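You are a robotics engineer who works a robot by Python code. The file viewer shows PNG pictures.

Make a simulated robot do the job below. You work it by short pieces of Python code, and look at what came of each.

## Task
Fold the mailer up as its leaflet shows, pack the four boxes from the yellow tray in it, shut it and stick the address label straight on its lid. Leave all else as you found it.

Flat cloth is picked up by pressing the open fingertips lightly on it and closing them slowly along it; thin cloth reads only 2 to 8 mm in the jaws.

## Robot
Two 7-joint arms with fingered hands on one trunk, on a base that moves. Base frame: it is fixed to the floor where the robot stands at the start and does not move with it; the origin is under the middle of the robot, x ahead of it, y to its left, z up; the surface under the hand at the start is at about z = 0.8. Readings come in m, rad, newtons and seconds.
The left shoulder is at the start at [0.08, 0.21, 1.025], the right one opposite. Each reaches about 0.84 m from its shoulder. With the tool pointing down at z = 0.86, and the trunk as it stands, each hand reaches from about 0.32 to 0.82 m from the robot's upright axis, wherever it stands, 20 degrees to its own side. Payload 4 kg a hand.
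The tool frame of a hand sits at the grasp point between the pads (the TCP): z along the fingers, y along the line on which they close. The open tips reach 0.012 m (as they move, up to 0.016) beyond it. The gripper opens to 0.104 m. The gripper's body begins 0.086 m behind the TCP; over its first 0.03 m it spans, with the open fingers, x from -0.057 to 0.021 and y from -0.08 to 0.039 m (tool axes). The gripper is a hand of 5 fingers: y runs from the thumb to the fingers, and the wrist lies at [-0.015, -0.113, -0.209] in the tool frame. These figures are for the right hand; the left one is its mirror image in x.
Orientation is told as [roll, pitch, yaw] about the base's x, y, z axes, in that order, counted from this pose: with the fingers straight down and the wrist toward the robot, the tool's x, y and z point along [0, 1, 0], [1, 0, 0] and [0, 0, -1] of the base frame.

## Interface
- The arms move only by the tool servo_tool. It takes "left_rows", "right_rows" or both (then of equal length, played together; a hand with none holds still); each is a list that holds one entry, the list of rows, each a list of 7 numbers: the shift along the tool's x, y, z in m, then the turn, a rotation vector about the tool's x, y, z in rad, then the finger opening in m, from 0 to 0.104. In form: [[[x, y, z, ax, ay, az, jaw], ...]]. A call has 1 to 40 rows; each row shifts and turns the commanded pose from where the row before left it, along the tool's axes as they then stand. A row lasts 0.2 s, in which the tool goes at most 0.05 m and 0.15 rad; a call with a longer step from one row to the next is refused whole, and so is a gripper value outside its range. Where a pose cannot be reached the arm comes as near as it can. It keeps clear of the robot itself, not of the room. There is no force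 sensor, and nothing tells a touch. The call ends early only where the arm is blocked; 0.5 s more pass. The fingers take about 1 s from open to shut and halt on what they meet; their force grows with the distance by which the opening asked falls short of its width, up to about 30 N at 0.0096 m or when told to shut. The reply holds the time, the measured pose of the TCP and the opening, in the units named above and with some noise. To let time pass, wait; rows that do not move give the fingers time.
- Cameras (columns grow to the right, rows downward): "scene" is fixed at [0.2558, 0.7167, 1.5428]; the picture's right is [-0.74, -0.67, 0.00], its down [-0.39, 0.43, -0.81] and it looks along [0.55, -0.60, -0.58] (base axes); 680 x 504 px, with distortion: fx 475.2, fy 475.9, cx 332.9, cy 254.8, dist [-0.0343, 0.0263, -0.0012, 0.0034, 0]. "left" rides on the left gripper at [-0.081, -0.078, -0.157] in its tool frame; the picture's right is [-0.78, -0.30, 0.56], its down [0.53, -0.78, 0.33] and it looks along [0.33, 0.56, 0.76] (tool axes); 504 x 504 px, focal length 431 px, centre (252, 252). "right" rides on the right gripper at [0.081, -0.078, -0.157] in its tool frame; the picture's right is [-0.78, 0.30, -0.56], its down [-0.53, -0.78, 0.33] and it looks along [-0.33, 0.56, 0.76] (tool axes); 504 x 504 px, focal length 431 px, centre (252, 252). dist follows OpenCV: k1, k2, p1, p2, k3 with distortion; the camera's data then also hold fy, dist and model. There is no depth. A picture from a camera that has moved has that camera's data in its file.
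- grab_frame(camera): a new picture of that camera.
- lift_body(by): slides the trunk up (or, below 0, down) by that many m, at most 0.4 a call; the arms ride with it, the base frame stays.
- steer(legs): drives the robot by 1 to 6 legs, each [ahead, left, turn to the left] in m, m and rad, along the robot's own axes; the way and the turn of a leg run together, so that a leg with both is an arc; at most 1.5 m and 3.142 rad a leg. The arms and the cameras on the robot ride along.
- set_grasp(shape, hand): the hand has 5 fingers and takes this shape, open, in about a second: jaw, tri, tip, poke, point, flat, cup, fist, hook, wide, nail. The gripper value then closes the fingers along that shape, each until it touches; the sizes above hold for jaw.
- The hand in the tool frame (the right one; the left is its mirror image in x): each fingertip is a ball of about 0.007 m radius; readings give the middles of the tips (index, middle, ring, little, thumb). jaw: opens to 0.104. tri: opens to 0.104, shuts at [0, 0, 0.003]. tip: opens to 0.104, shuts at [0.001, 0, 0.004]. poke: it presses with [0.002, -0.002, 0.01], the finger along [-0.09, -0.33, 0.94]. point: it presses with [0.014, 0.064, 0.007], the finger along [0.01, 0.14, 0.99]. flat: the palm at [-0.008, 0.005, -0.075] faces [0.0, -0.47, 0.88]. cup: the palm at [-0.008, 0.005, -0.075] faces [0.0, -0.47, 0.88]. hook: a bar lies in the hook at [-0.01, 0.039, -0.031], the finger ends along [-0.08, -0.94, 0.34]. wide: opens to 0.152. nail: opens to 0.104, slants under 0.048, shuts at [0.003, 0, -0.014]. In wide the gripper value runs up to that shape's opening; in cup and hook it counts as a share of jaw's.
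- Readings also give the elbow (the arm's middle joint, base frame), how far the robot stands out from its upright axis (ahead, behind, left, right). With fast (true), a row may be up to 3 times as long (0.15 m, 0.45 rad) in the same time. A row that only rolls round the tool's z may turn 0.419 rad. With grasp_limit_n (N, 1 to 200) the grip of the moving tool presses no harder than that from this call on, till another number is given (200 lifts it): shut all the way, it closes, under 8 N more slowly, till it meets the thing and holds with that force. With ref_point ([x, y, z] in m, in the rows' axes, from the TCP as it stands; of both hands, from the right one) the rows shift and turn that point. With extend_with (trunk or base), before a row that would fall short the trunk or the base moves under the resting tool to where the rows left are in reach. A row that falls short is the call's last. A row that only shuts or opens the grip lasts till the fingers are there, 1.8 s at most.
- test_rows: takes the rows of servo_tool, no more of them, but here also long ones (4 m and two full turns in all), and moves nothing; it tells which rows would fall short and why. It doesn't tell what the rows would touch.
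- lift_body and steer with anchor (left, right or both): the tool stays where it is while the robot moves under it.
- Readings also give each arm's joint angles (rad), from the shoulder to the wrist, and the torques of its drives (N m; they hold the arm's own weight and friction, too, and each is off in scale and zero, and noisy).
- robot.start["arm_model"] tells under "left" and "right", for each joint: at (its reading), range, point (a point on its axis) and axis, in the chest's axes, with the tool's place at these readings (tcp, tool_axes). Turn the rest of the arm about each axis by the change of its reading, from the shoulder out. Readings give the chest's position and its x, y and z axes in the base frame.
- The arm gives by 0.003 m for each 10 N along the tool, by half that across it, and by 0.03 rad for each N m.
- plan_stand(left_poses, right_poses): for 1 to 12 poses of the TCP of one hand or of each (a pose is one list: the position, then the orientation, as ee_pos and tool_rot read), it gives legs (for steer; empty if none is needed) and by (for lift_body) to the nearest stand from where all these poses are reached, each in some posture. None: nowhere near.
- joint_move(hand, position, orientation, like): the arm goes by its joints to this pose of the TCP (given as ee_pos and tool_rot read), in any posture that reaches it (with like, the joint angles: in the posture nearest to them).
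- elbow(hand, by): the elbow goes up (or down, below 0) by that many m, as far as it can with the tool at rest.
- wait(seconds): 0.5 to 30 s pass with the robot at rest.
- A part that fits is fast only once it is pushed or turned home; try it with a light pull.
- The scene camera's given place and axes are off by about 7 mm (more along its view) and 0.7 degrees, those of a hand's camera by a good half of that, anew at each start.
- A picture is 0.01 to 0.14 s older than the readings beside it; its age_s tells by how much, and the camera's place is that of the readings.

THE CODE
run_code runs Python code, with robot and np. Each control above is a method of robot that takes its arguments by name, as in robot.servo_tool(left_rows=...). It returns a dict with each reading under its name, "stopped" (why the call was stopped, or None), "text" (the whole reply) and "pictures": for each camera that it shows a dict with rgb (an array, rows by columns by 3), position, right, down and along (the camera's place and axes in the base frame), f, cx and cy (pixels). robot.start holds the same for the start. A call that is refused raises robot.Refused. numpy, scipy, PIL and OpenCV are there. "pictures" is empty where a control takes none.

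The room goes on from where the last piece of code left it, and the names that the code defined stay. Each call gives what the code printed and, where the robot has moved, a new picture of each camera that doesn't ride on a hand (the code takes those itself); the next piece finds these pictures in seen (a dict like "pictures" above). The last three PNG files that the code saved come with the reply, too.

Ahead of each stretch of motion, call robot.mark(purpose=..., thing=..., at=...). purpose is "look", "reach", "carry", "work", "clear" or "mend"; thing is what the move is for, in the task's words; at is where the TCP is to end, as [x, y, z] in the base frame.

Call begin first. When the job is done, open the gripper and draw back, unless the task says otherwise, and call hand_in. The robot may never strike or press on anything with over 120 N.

Request:
begin()

```text
The code runs in /workdir/runs/start0.
clock: 0.0
left_ee_pos: [0.5739, 0.0102, 1.0974]
left_tool_rot: [0.003, 0.001, -0.001]
left_finger_gap: 0.1037
left_shape: jaw
left_fingertips: [[-0.006, 0.0577, 0.0032], [0.011, 0.0595, 0.004], [0.0285, 0.0594, 0.0002], [0.0432, 0.0569, -0.0193], [0.0001, -0.0588, 0.0026]]
left_joint angles: [-0.548, 1.662, 0.166, 1.018, -0.52, -2.016, 0.126]
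left_joint torques: [0.81, 13.57, -1.89, 3.09, -0.02, 0.93, -0.07]
left_elbow: [0.3375, 0.0504, 1.0323]
right_ee_pos: [0.4831, -0.3777, 1.0935]
right_tool_rot: [0.002, 0.0, 0.0]
right_finger_gap: 0.1034
right_shape: jaw
right_fingertips: [[0.0062, 0.0588, 0.0034], [-0.0108, 0.0594, 0.0042], [-0.0272, 0.0594, 0.0003], [-0.0435, 0.0571, -0.019], [-0.0004, -0.0587, 0.0023]]
right_joint angles: [0.969, 1.682, -0.499, 1.365, 1.178, -2.014, 0.197]
right_joint torques: [0.5, 14.79, 3.27, 0.36, -0.16, 0.77, 0.07]
right_elbow: [0.2407, -0.4624, 1.0409]
trunk travel left (down, up): [-0.4, 0.44]
robot x, y, heading: [-0.0029, 0.001, 0.002]
stands out: [0.65, 0.27, 0.297, 0.532]
chest position: [0.0026, -0.0011, 1.0248]
chest axes: [[1.0, 0.0, -0.0029], [0.0, 1.0, 0.0016], [0.0029, -0.0016, 1.0]]
at 0 s; pictures: scene
```

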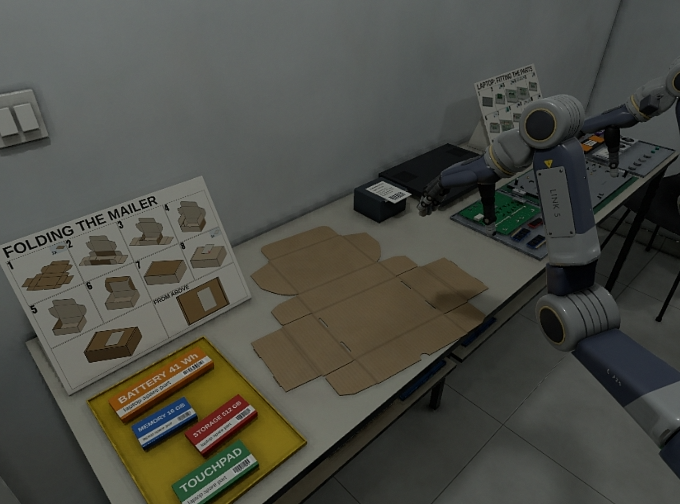

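```python
import numpy as np, cv2
from PIL import Image
print(robot.start.keys())
print(robot.start['text'])
def save(name, rgb, s=1, gain=1.0):
    im = np.clip(rgb.astype(float)*gain,0,255).astype(np.uint8)
    if s!=1: im=cv2.resize(im,None,fx=s,fy=s,interpolation=cv2.INTER_CUBIC)
    Image.fromarray(im).save(name)
P={}
for c in ['scene','left','right']:
    r=robot.grab_frame(camera=c)
    P[c]=r['pictures'][c]
    print(c,{k:v for k,v in P[c].items() if k!='rgb'})
save('scene.png',P['scene']['rgb'],2,1.6)
save('left.png',P['left']['rgb'],2,1.4)
save('right.png',P['right']['rgb'],2,1.4)
print(robot.start['arm_model'])
```

```text
dict_keys(['stopped', 'text', 'clock', 'left_ee_pos', 'left_tool_rot', 'left_finger_gap', 'left_shape', 'left_fingertips', 'left_joint angles', 'left_joint torques', 'left_elbow', 'right_ee_pos', 'right_tool_rot', 'right_finger_gap', 'right_shape', 'right_fingertips', 'right_joint angles', 'right_joint torques', 'right_elbow', 'trunk travel left (down, up)', 'robot x, y, heading', 'stands out', 'chest position', 'chest axes', 'pictures', 'arm_model'])
clock: 0.0
left_ee_pos: [0.5739, 0.0102, 1.0974]
left_tool_rot: [0.003, 0.001, -0.001]
left_finger_gap: 0.1037
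left_shape: jaw
left_fingertips: [[-0.006, 0.0577, 0.0032], [0.011, 0.0595, 0.004], [0.0285, 0.0594, 0.0002], [0.0432, 0.0569, -0.0193], [0.0001, -0.0588, 0.0026]]
left_joint angles: [-0.548, 1.662, 0.166, 1.018, -0.52, -2.016, 0.126]
left_joint torques: [0.81, 13.57, -1.89, 3.09, -0.02, 0.93, -0.07]
left_elbow: [0.3375, 0.0504, 1.0323]
right_ee_pos: [0.4831, -0.3777, 1.0935]
right_tool_rot: [0.002, 0.0, 0.0]
right_finger_gap: 0.1034
right_shape: jaw
right_fingertips: [[0.0062, 0.0588, 0.0034], [-0.0108, 0.0594, 0.0042], [-0.0272, 0.0594, 0.0003], [-0.0435, 0.0571, -0.019], [-0.0004, -0.0587, 0.0023]]
right_joint angles: [0.969, 1.682, -0.499, 1.365, 1.178, -2.014, 0.197]
right_joint torques: [0.5, 14.79, 3.27, 0.36, -0.16, 0.77, 0.07]
right_elbow: [0.2407, -0.4624, 1.0409]
trunk travel left (down, up): [-0.4, 0.44]
robot x, y, heading: [-0.0029, 0.001, 0.002]
stands out: [0.65, 0.27, 0.297, 0.532]
chest position: [0.0026, -0.0011, 1.0248]
chest axes: [[1.0, 0.0, -0.0029], [0.0, 1.0, 0.0016], [0.0029, -0.0016, 1.0]]
scene {'position': array([0.2558, 0.7167, 1.5428]), 'right': array([-0.7419, -0.6705,  0.    ]), 'down': array([-0.3904,  0.432 , -0.813 ]), 'along': array([ 0.5451, -0.6032, -0.5823]), 'f': 475.2, 'cx': 332.9, 'cy': 254.8, 'fy': 475.9, 'dist': array([-0.0343,  0.0263, -0.0012,  0.0034,  0.    ]), 'model': 'radial', 'age_s': 0.042}
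left {'position': array([ 0.496 , -0.07  ,  1.2531]), 'right': array([-0.2962, -0.7746, -0.559 ]), 'down': array([-0.7776,  0.5353, -0.3298]), 'along': array([ 0.5547,  0.337 , -0.7608]), 'f': 431.3, 'cx': 252.0, 'cy': 252.0, 'age_s': 0.026}
right {'position': array([ 0.4061, -0.2982,  1.251 ]), 'right': array([ 0.2947, -0.7782,  0.5547]), 'down': array([-0.7778, -0.5325, -0.3338]), 'along': array([ 0.5551, -0.333 , -0.7622]), 'f': 431.3, 'cx': 252.0, 'cy': 252.0, 'age_s': 0.026}
{'left': {'at': [-0.54751, 1.66138, 0.16511, 1.01823, -0.51924, -2.01638, 0.12584], 'range': [[-1.8675, 1.8675], [-1.15192, 2.16421], [-2.56563, 2.56563], [0.03491, 2.56563], [-2.86234, 2.86234], [-2.00713, 2.00713], [-3.00197, 3.00197]], 'point': [[0.0768, 0.2117, 0.07], [0.077, 0.2116, 0.0], [0.1535, 0.165, 0.0084], [0.3319, 0.0524, 0.0085], [0.3609, 0.0524, 0.1022], [0.453, 0.0297, 0.2827], [0.4954, 0.0296, 0.227]], 'axis': [[-0.0029, 0.0016, 1.0], [-0.5206, -0.8538, -0.0002], [-0.8501, 0.5183, -0.0937], [-0.5266, -0.8342, 0.1635], [-0.4517, 0.1117, -0.8851], [-0.0999, -0.9922, -0.0742], [-0.6054, 0.0014, 0.796]], 'slides': [False, False, False, False, False, False, False], 'tcp': [0.5674, 0.0143, 0.074], 'tool_axes': [[0.0, 1.0, -0.0018], [1.0, 0.0, 0.0044], [0.0044, -0.0017, -1.0]]}, 'right': {'at': [0.96831, 1.68197, -0.49951, 1.36485, 1.1774, -2.01428, 0.19757], 'range': [[-1.8675, 1.8675], [-1.15192, 2.16421], [-2.56563, 2.56563], [0.03491, 2.56563], [-2.86234, 2.86234], [-2.00713, 2.00713], [-3.00197, 3.00197]], 'point': [[0.0768, -0.2083, 0.0706], [0.077, -0.2084, 0.0006], [0.1277, -0.2821, 0.0109], [0.2392, -0.4611, 0.0173], [0.2722, -0.4265, 0.1029], [0.363, -0.3901, 0.282], [0.4054, -0.3902, 0.2263]], 'axis': [[0.0029, -0.0016, -1.0], [-0.8239, -0.5667, -0.0015], [0.5629, -0.8187, 0.1138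], [-0.7547, -0.4529, 0.4746], [0.445, 0.1782, 0.8776], [0.1559, -0.9805, 0.12], [0.6056, -0.0011, -0.7958]], 'slides': [False, False, False, False, False, False, False], 'tcp': [0.4775, -0.3754, 0.0733], 'tool_axes': [[0.0002, 1.0, -0.0012], [1.0, -0.0002, 0.0047], [0.0047, -0.0012, -1.0]]}}
at 0 s; pictures: scene.png, left.png, right.png
```

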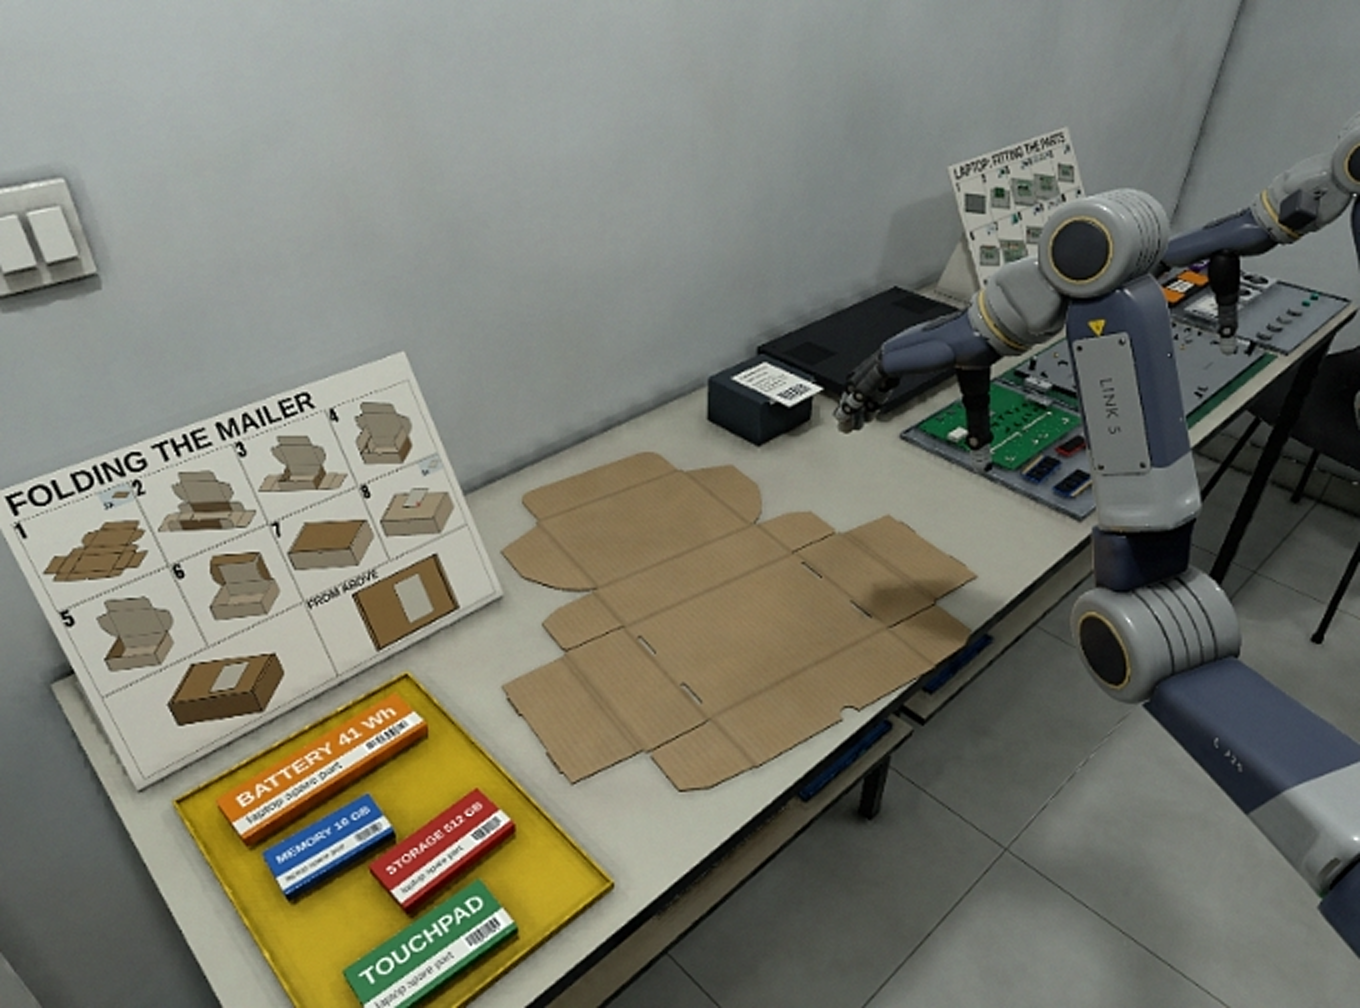

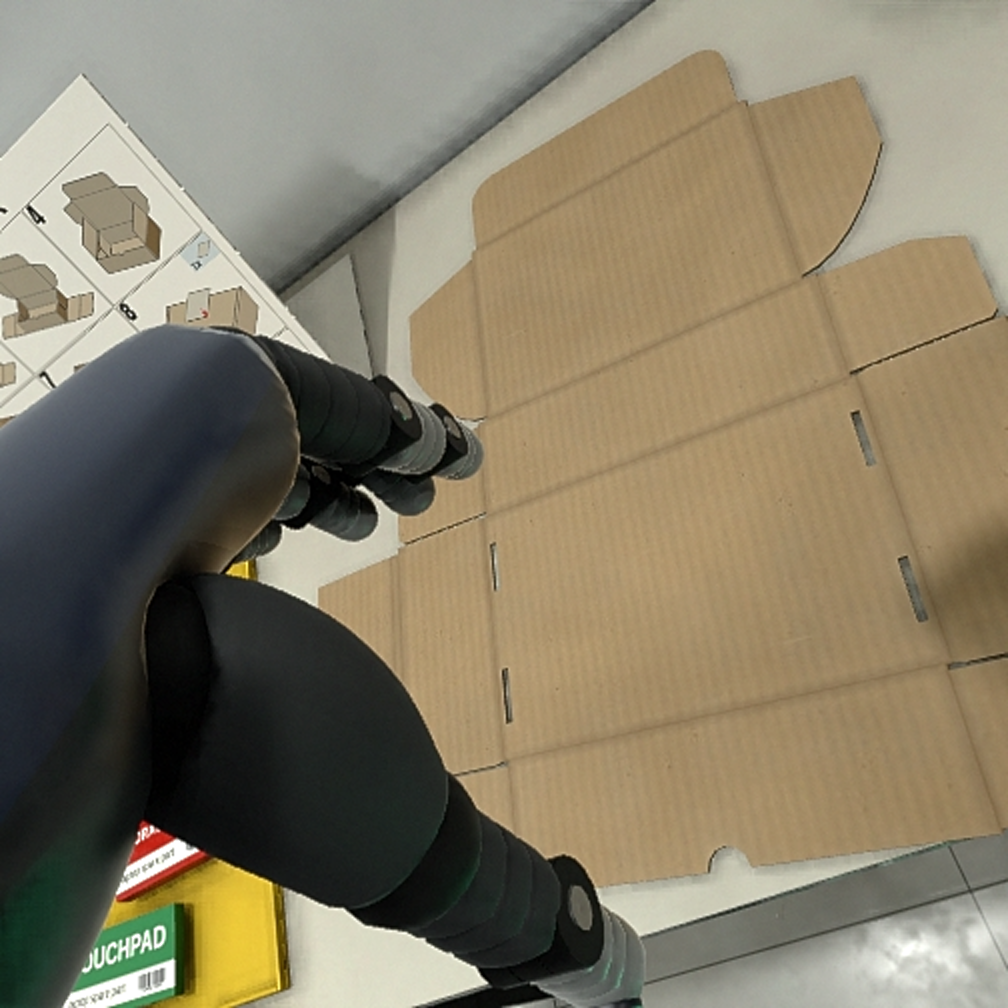

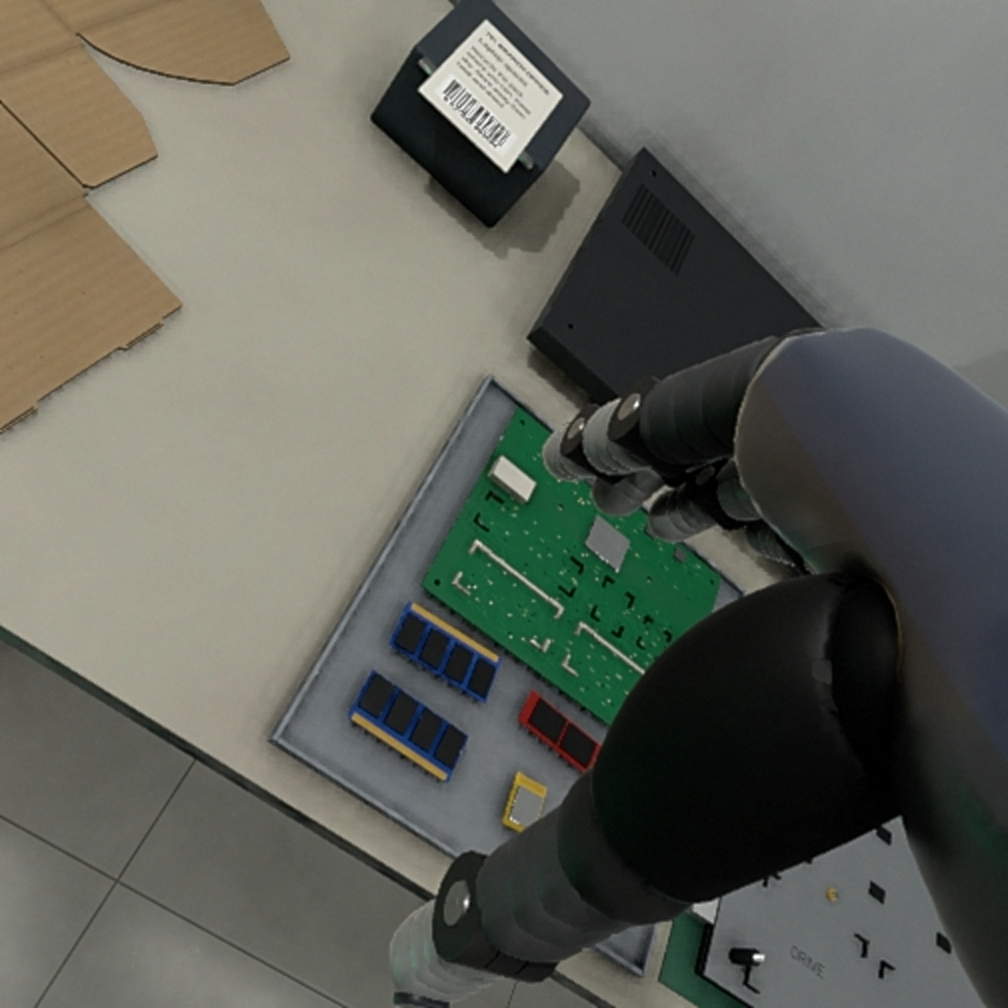

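```python
def avg(c,n=8):
    fs=[robot.grab_frame(camera=c)['pictures'][c] for _ in range(n)]
    p=dict(fs[-1]); p['rgb']=np.mean([f['rgb'].astype(float) for f in fs],0)
    for k in ['position','right','down','along']:
        p[k]=np.mean([f[k] for f in fs],0)
    return p
S0=avg('scene',16); L0=avg('left',8); R0=avg('right',8)
src=np.float32([[-8,246],[202,176],[251,298],[69,394]])
dst=np.float32([[0,0],[1500,0],[1500,1060],[0,1060]])
H=cv2.getPerspectiveTransform(src,dst)
im=cv2.warpPerspective(S0['rgb'].astype(np.float32),H,(1500,1060),flags=cv2.INTER_LANCZOS4)
save('leaf.png',im,1,2.0)
save('leaf2.png',L0['rgb'][20:220,0:160],6,1.1)
print(robot.grab_frame(camera='scene')['clock'])
```

```text
Traceback (most recent call last):
  File "code2", line 15, in <module>
    print(robot.grab_frame(camera='scene')['clock'])
          ~~~~~~~~~~~~~~~~~~~~~~~~~~~~~~~~^^^^^^^^^
KeyError: 'clock'
at 0 s; pictures: leaf.png, leaf2.png
```

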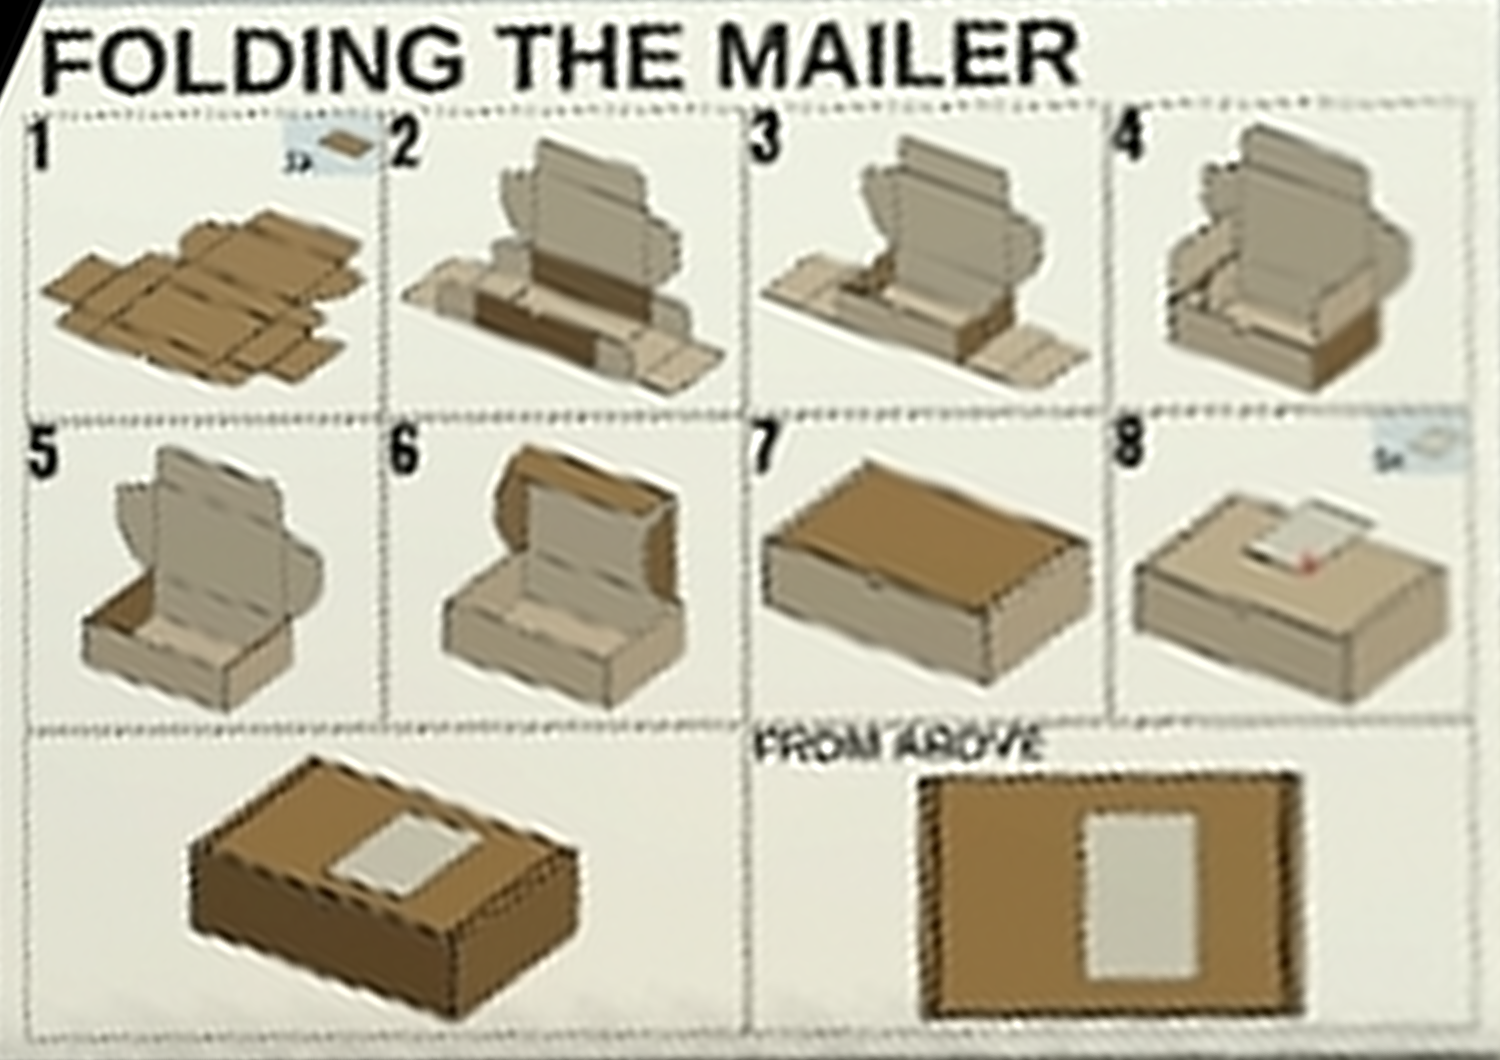

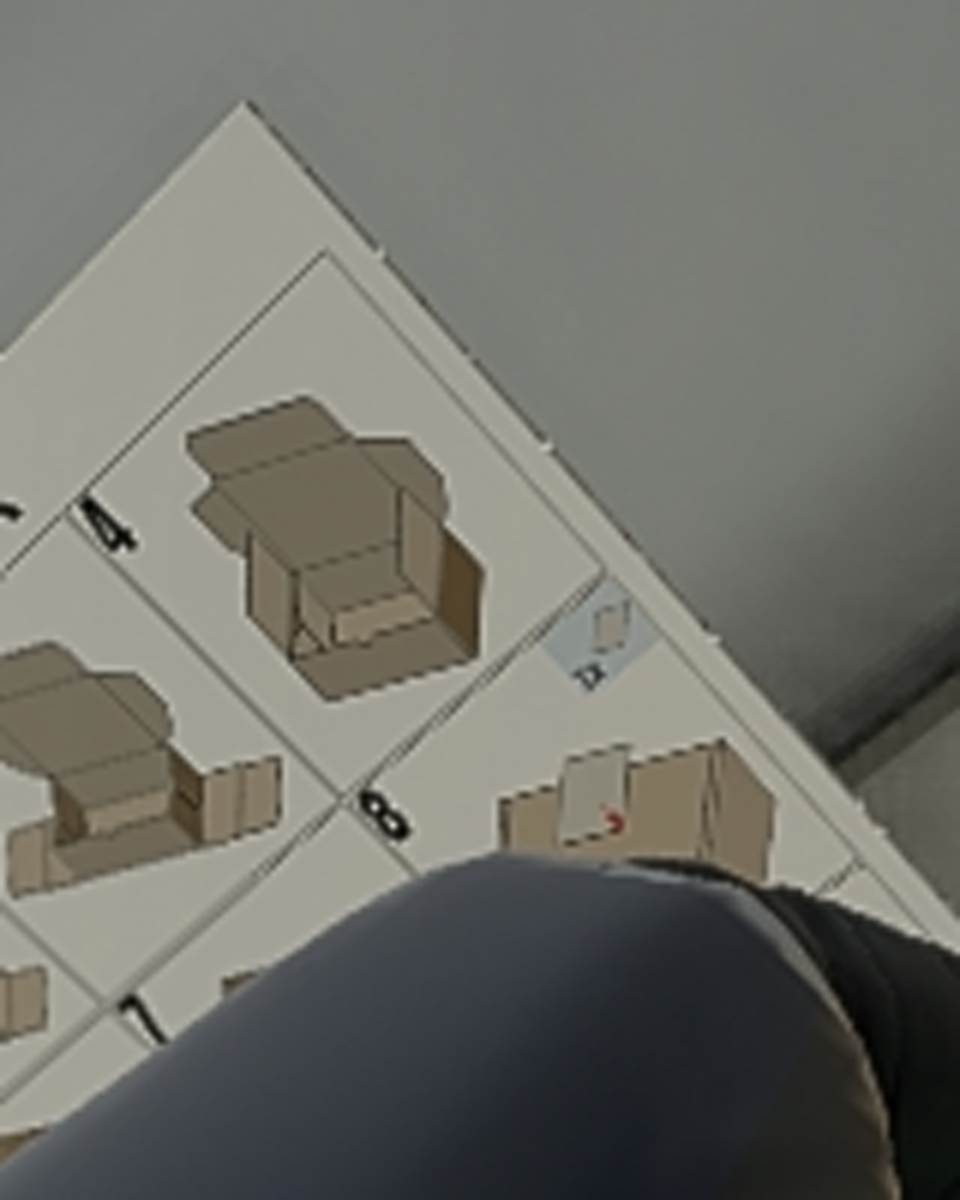

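```python
from scipy.spatial.transform import Rotation as Rot
def camR(p):
    M=np.array([p['right'],p['down'],p['along']],float)
    U,_,Vt=np.linalg.svd(M); return U@Vt
def Kof(p): return np.array([[p['f'],0,p['cx']],[0,p.get('fy',p['f']),p['cy']],[0,0,1.]])
def proj(p,X):
    X=np.asarray(X,float); sh=X.shape[:-1]; X=X.reshape(-1,3)
    c=(X-p['position'])@camR(p).T
    z=np.where(c[:,2]>1e-3,c[:,2],1e-3)
    x=c[:,0]/z;y=c[:,1]/z
    if p.get('dist') is not None:
        k1,k2,p1,p2,k3=p['dist']; r2=x*x+y*y; s=1+k1*r2+k2*r2**2+k3*r2**3
        x,y=x*s+2*p1*x*y+p2*(r2+2*x*x), y*s+p1*(r2+2*y*y)+2*p2*x*y
    return np.stack([p['f']*x+p['cx'],p.get('fy',p['f'])*y+p['cy']],-1).reshape(sh+(2,))
def ray(p,uv):
    d=p.get('dist'); 
    n=cv2.undistortPoints(np.array([[uv]],float),Kof(p),None if d is None else np.array(d,float))[0,0]
    v=camR(p).T@np.array([n[0],n[1],1]); return v/np.linalg.norm(v)
def onz(p,uv,z):
    v=ray(p,uv); return p['position']+v*(z-p['position'][2])/v[2]
def tri(obs):
    A=np.zeros((3,3));b=np.zeros(3)
    for p,uv in obs:
        v=ray(p,uv);M=np.eye(3)-np.outer(v,v);A+=M;b+=M@p['position']
    X=np.linalg.solve(A,b)
    return X,[float(np.linalg.norm(np.cross(X-p['position'],ray(p,uv)))) for p,uv in obs]
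def top(p,z,x0,x1,y0,y1,res=0.0007,gain=1.3,grid=0.05,name=None):
    xs=np.arange(x1,x0,-res);ys=np.arange(y1,y0,-res)
    X,Y=np.meshgrid(xs,ys,indexing='ij')
    uv=proj(p,np.stack([X,Y,np.full_like(X,z)],-1)).astype(np.float32)
    im=cv2.remap(p['rgb'].astype(np.float32),uv[...,0],uv[...,1],cv2.INTER_CUBIC)
    im=np.clip(im*gain,0,255).astype(np.uint8).copy()
    if grid:
        for x in np.arange(np.ceil(x0/grid)*grid,x1,grid):
            r=int(round((x1-x)/res)); cv2.putText(im,'%.2f'%x,(2,r-2),0,0.45,(255,0,0),1)
            for y in np.arange(np.ceil(y0/grid)*grid,y1,grid):
                cv2.drawMarker(im,(int(round((y1-y)/res)),r),(0,0,255),0,7,1)
        for y in np.arange(np.ceil(y0/grid)*grid,y1,grid):
            cv2.putText(im,'%.2f'%y,(int((y1-y)/res)-15,12),0,0.45,(255,0,0),1)
    if name: Image.fromarray(im).save(name)
    return im
h=lambda u,v:((u-0.5)/2,(v-0.5)/2)
for nm,a,b in [('slotL far',(648,645),(494,566)),('slotL near',(690,694),(507,696)),('slotR far',(814,569),(863,438)),('slotR near',(862,610),(913,589)),('notch',(849,707),(729,848)),('wing corner',(733,465),(853,76))]:
    print(nm,tri([(S0,h(*a)),(L0,h(*b))]))
print(tri([(R0,h(289,59)),(L0,h(853,76))]),tri([(R0,h(78,36)),(L0,h(803,275))]),tri([(R0,h(157,157)),(L0,h(966,236))]))
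top(S0,0.803,0.45,1.15,-0.35,0.65,gain=1.8,name='a.png')
top(L0,0.803,0.45,1.15,-0.35,0.65,name='b.png')
top(R0,0.803,0.45,1.15,-0.55,0.45,name='c.png');
```

```text
slotL far (array([0.79046403, 0.15438992, 0.80036905]), [0.0014075212836968329, 0.0014075212836970928])
slotL near (array([0.70644744, 0.17775513, 0.79851287]), [0.0028286279064457086, 0.0028286279064455877])
slotR far (array([ 0.72938879, -0.08201007,  0.79945659]), [0.0026547707780124265, 0.0026547707780123914])
slotR near (array([ 0.64479012, -0.05969342,  0.79737152]), [0.002968490821199106, 0.0029684908211994976])
notch (array([0.57108213, 0.08228803, 0.80151474]), [0.002017602259911382, 0.0020176022599111493])
wing corner (array([ 0.95795134, -0.20569344,  0.7933258 ]), [0.0021326119034897834, 0.002132611903489789])
(array([ 0.97022175, -0.20994292,  0.78206817]), [0.002989704482850334, 0.0029897044828502387]) (array([ 0.8577759 , -0.11109639,  0.78241813]), [0.0031631443041835565, 0.0031631443041835947]) (array([ 0.81176066, -0.19088218,  0.78548939]), [0.0034892508191244915, 0.0034892508191246806])
at 0 s; pictures: a.png, b.png, c.png
```

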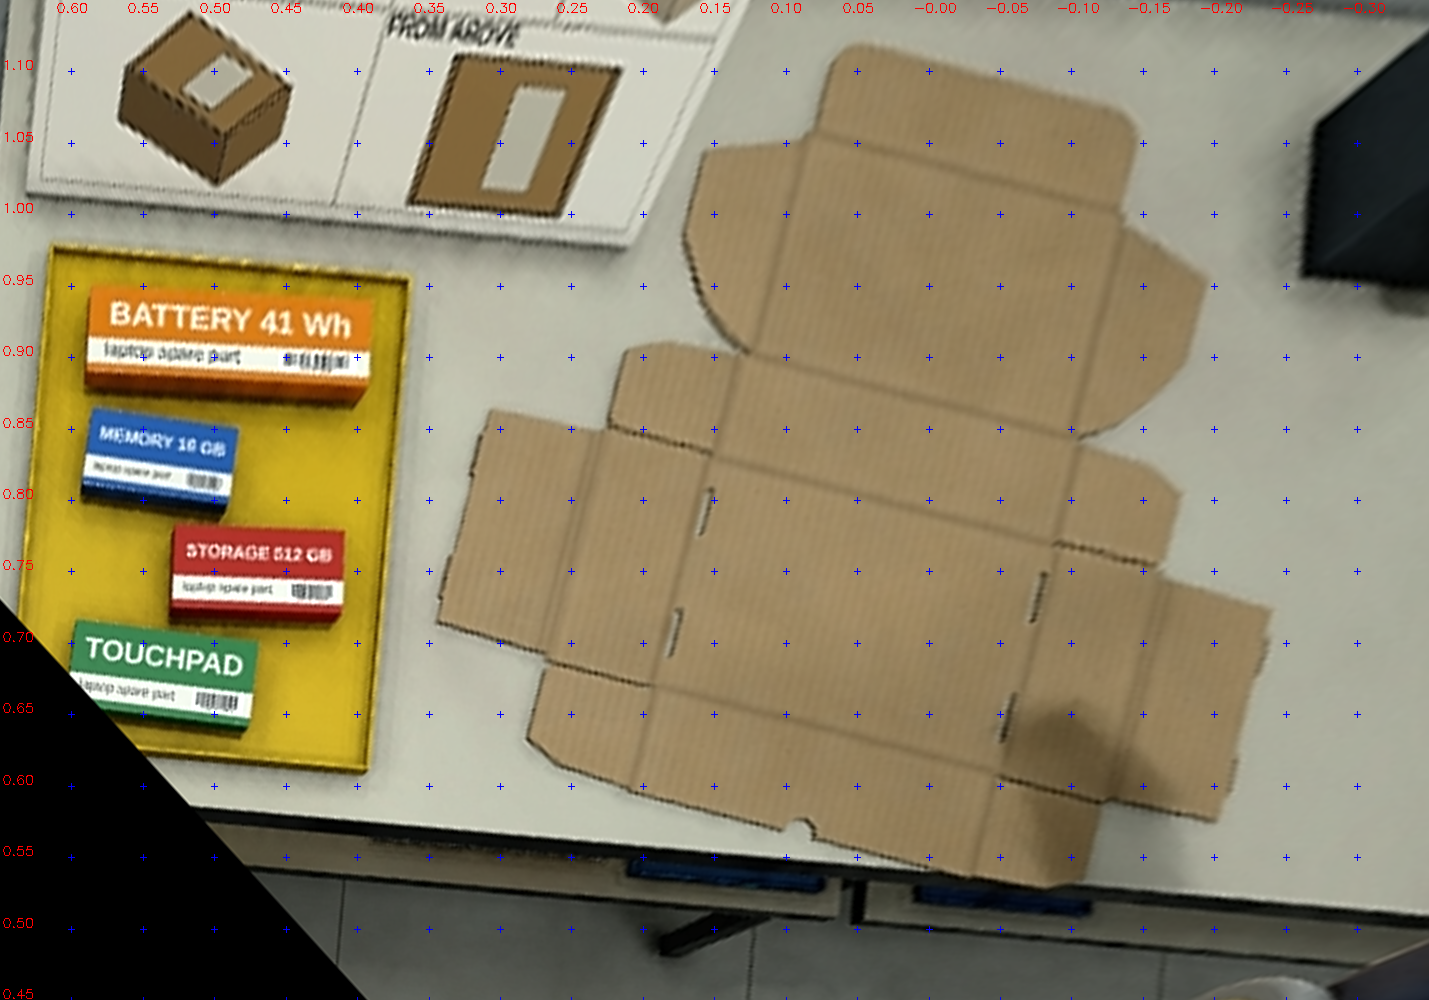

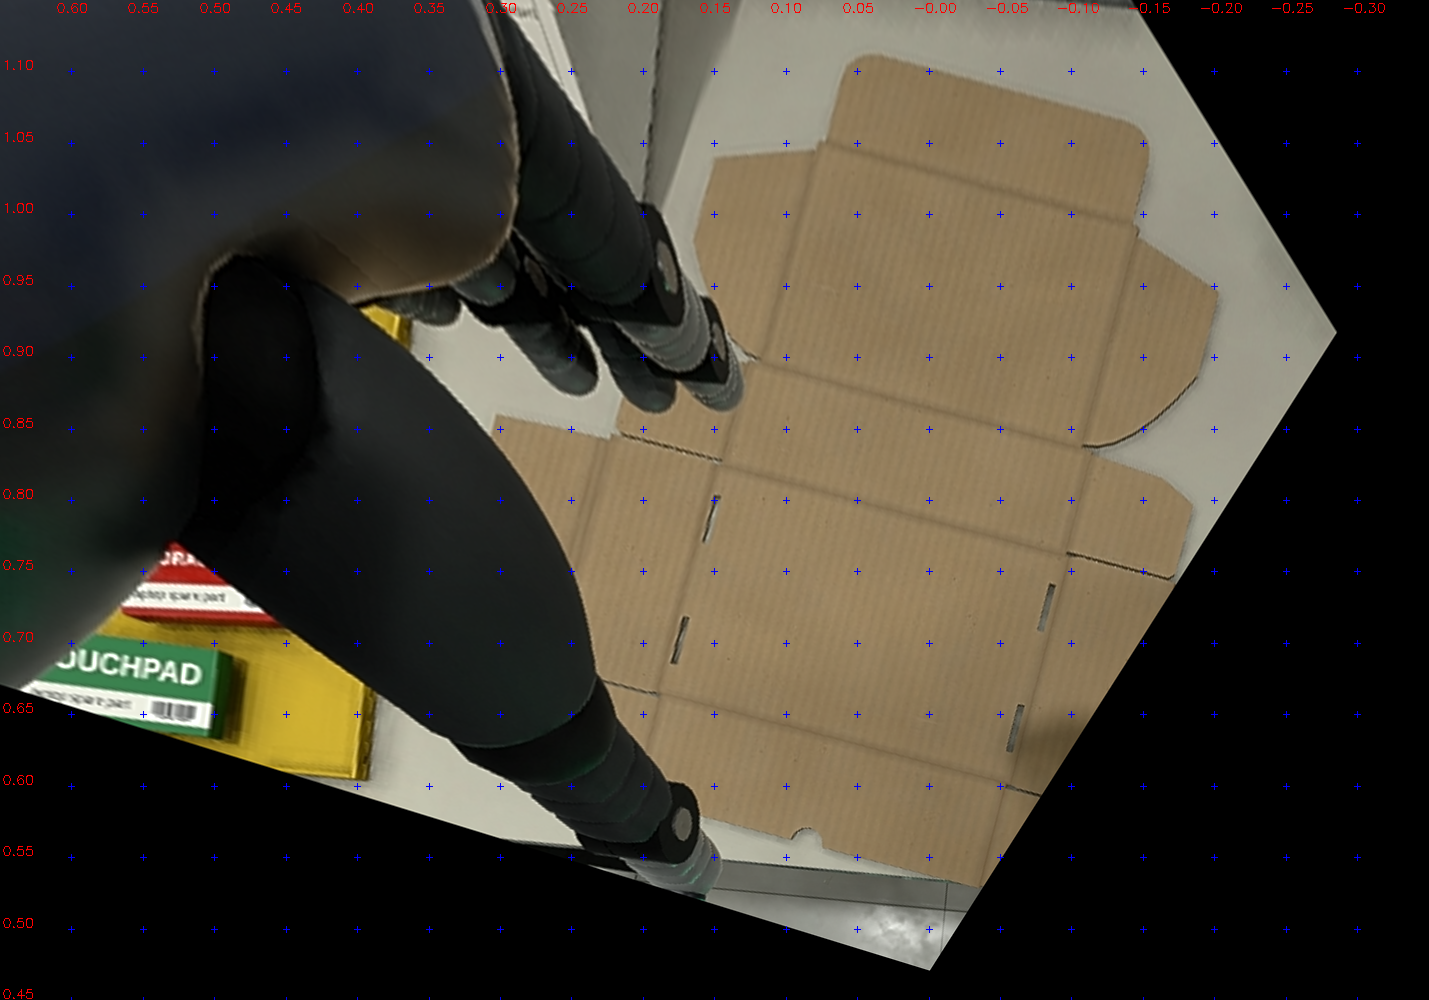

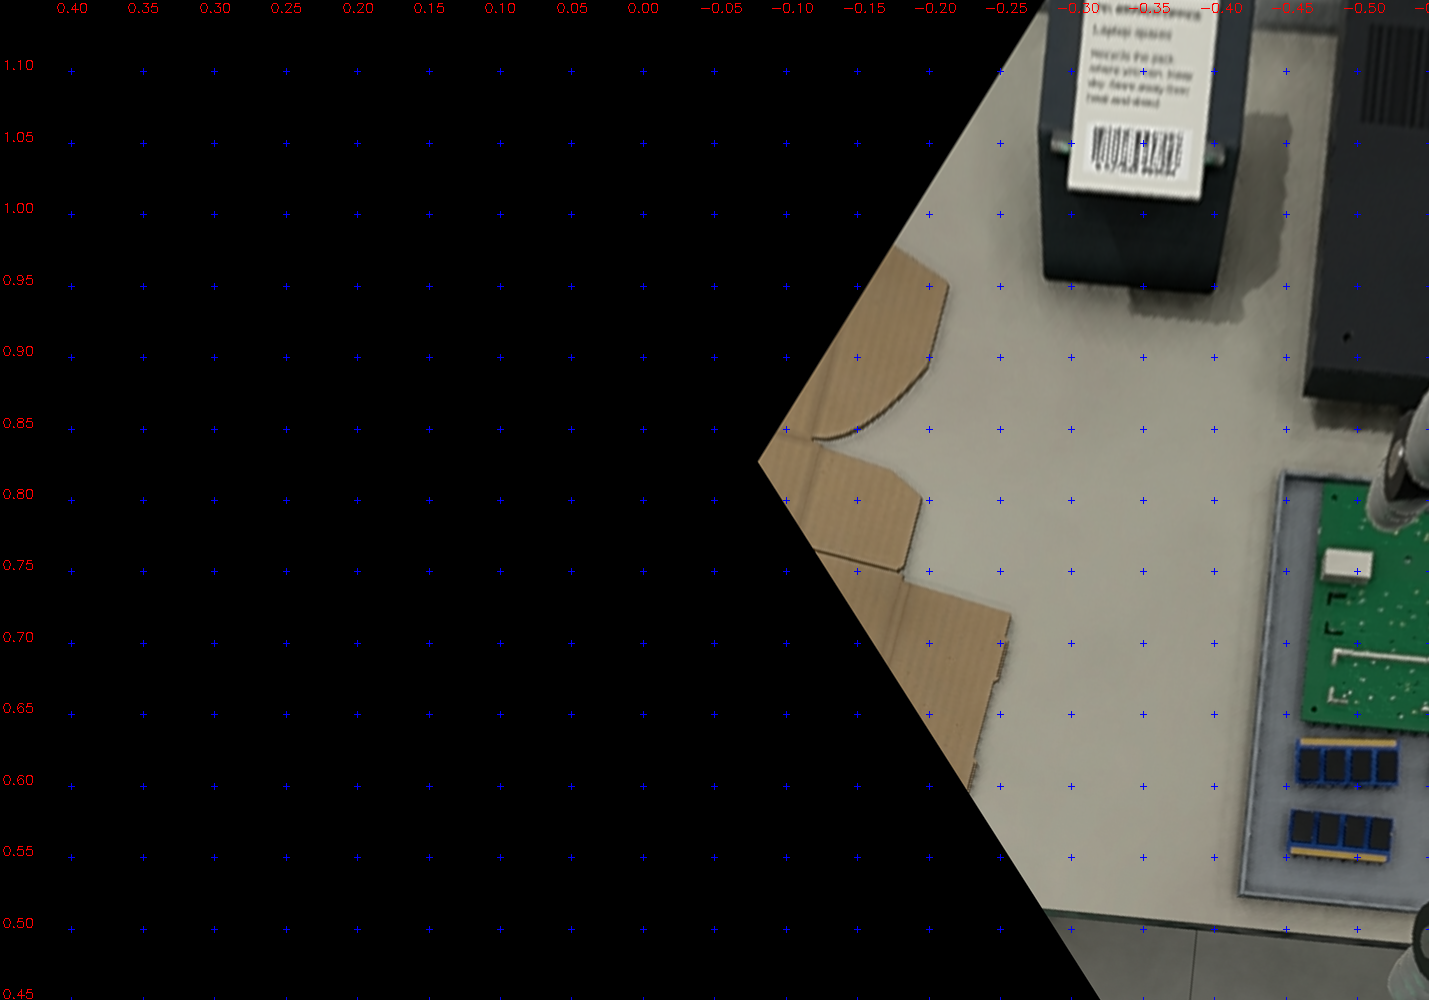

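```python
save('a.png',S0['rgb'][215:405,240:500],5.5,2.0)
save('b.png',R0['rgb'][0:230,0:310],4.5,1.4)
save('c.png',L0['rgb'][10:460,150:504],3,1.3)
```

```text
at 0 s; pictures: a.png, b.png, c.png
```

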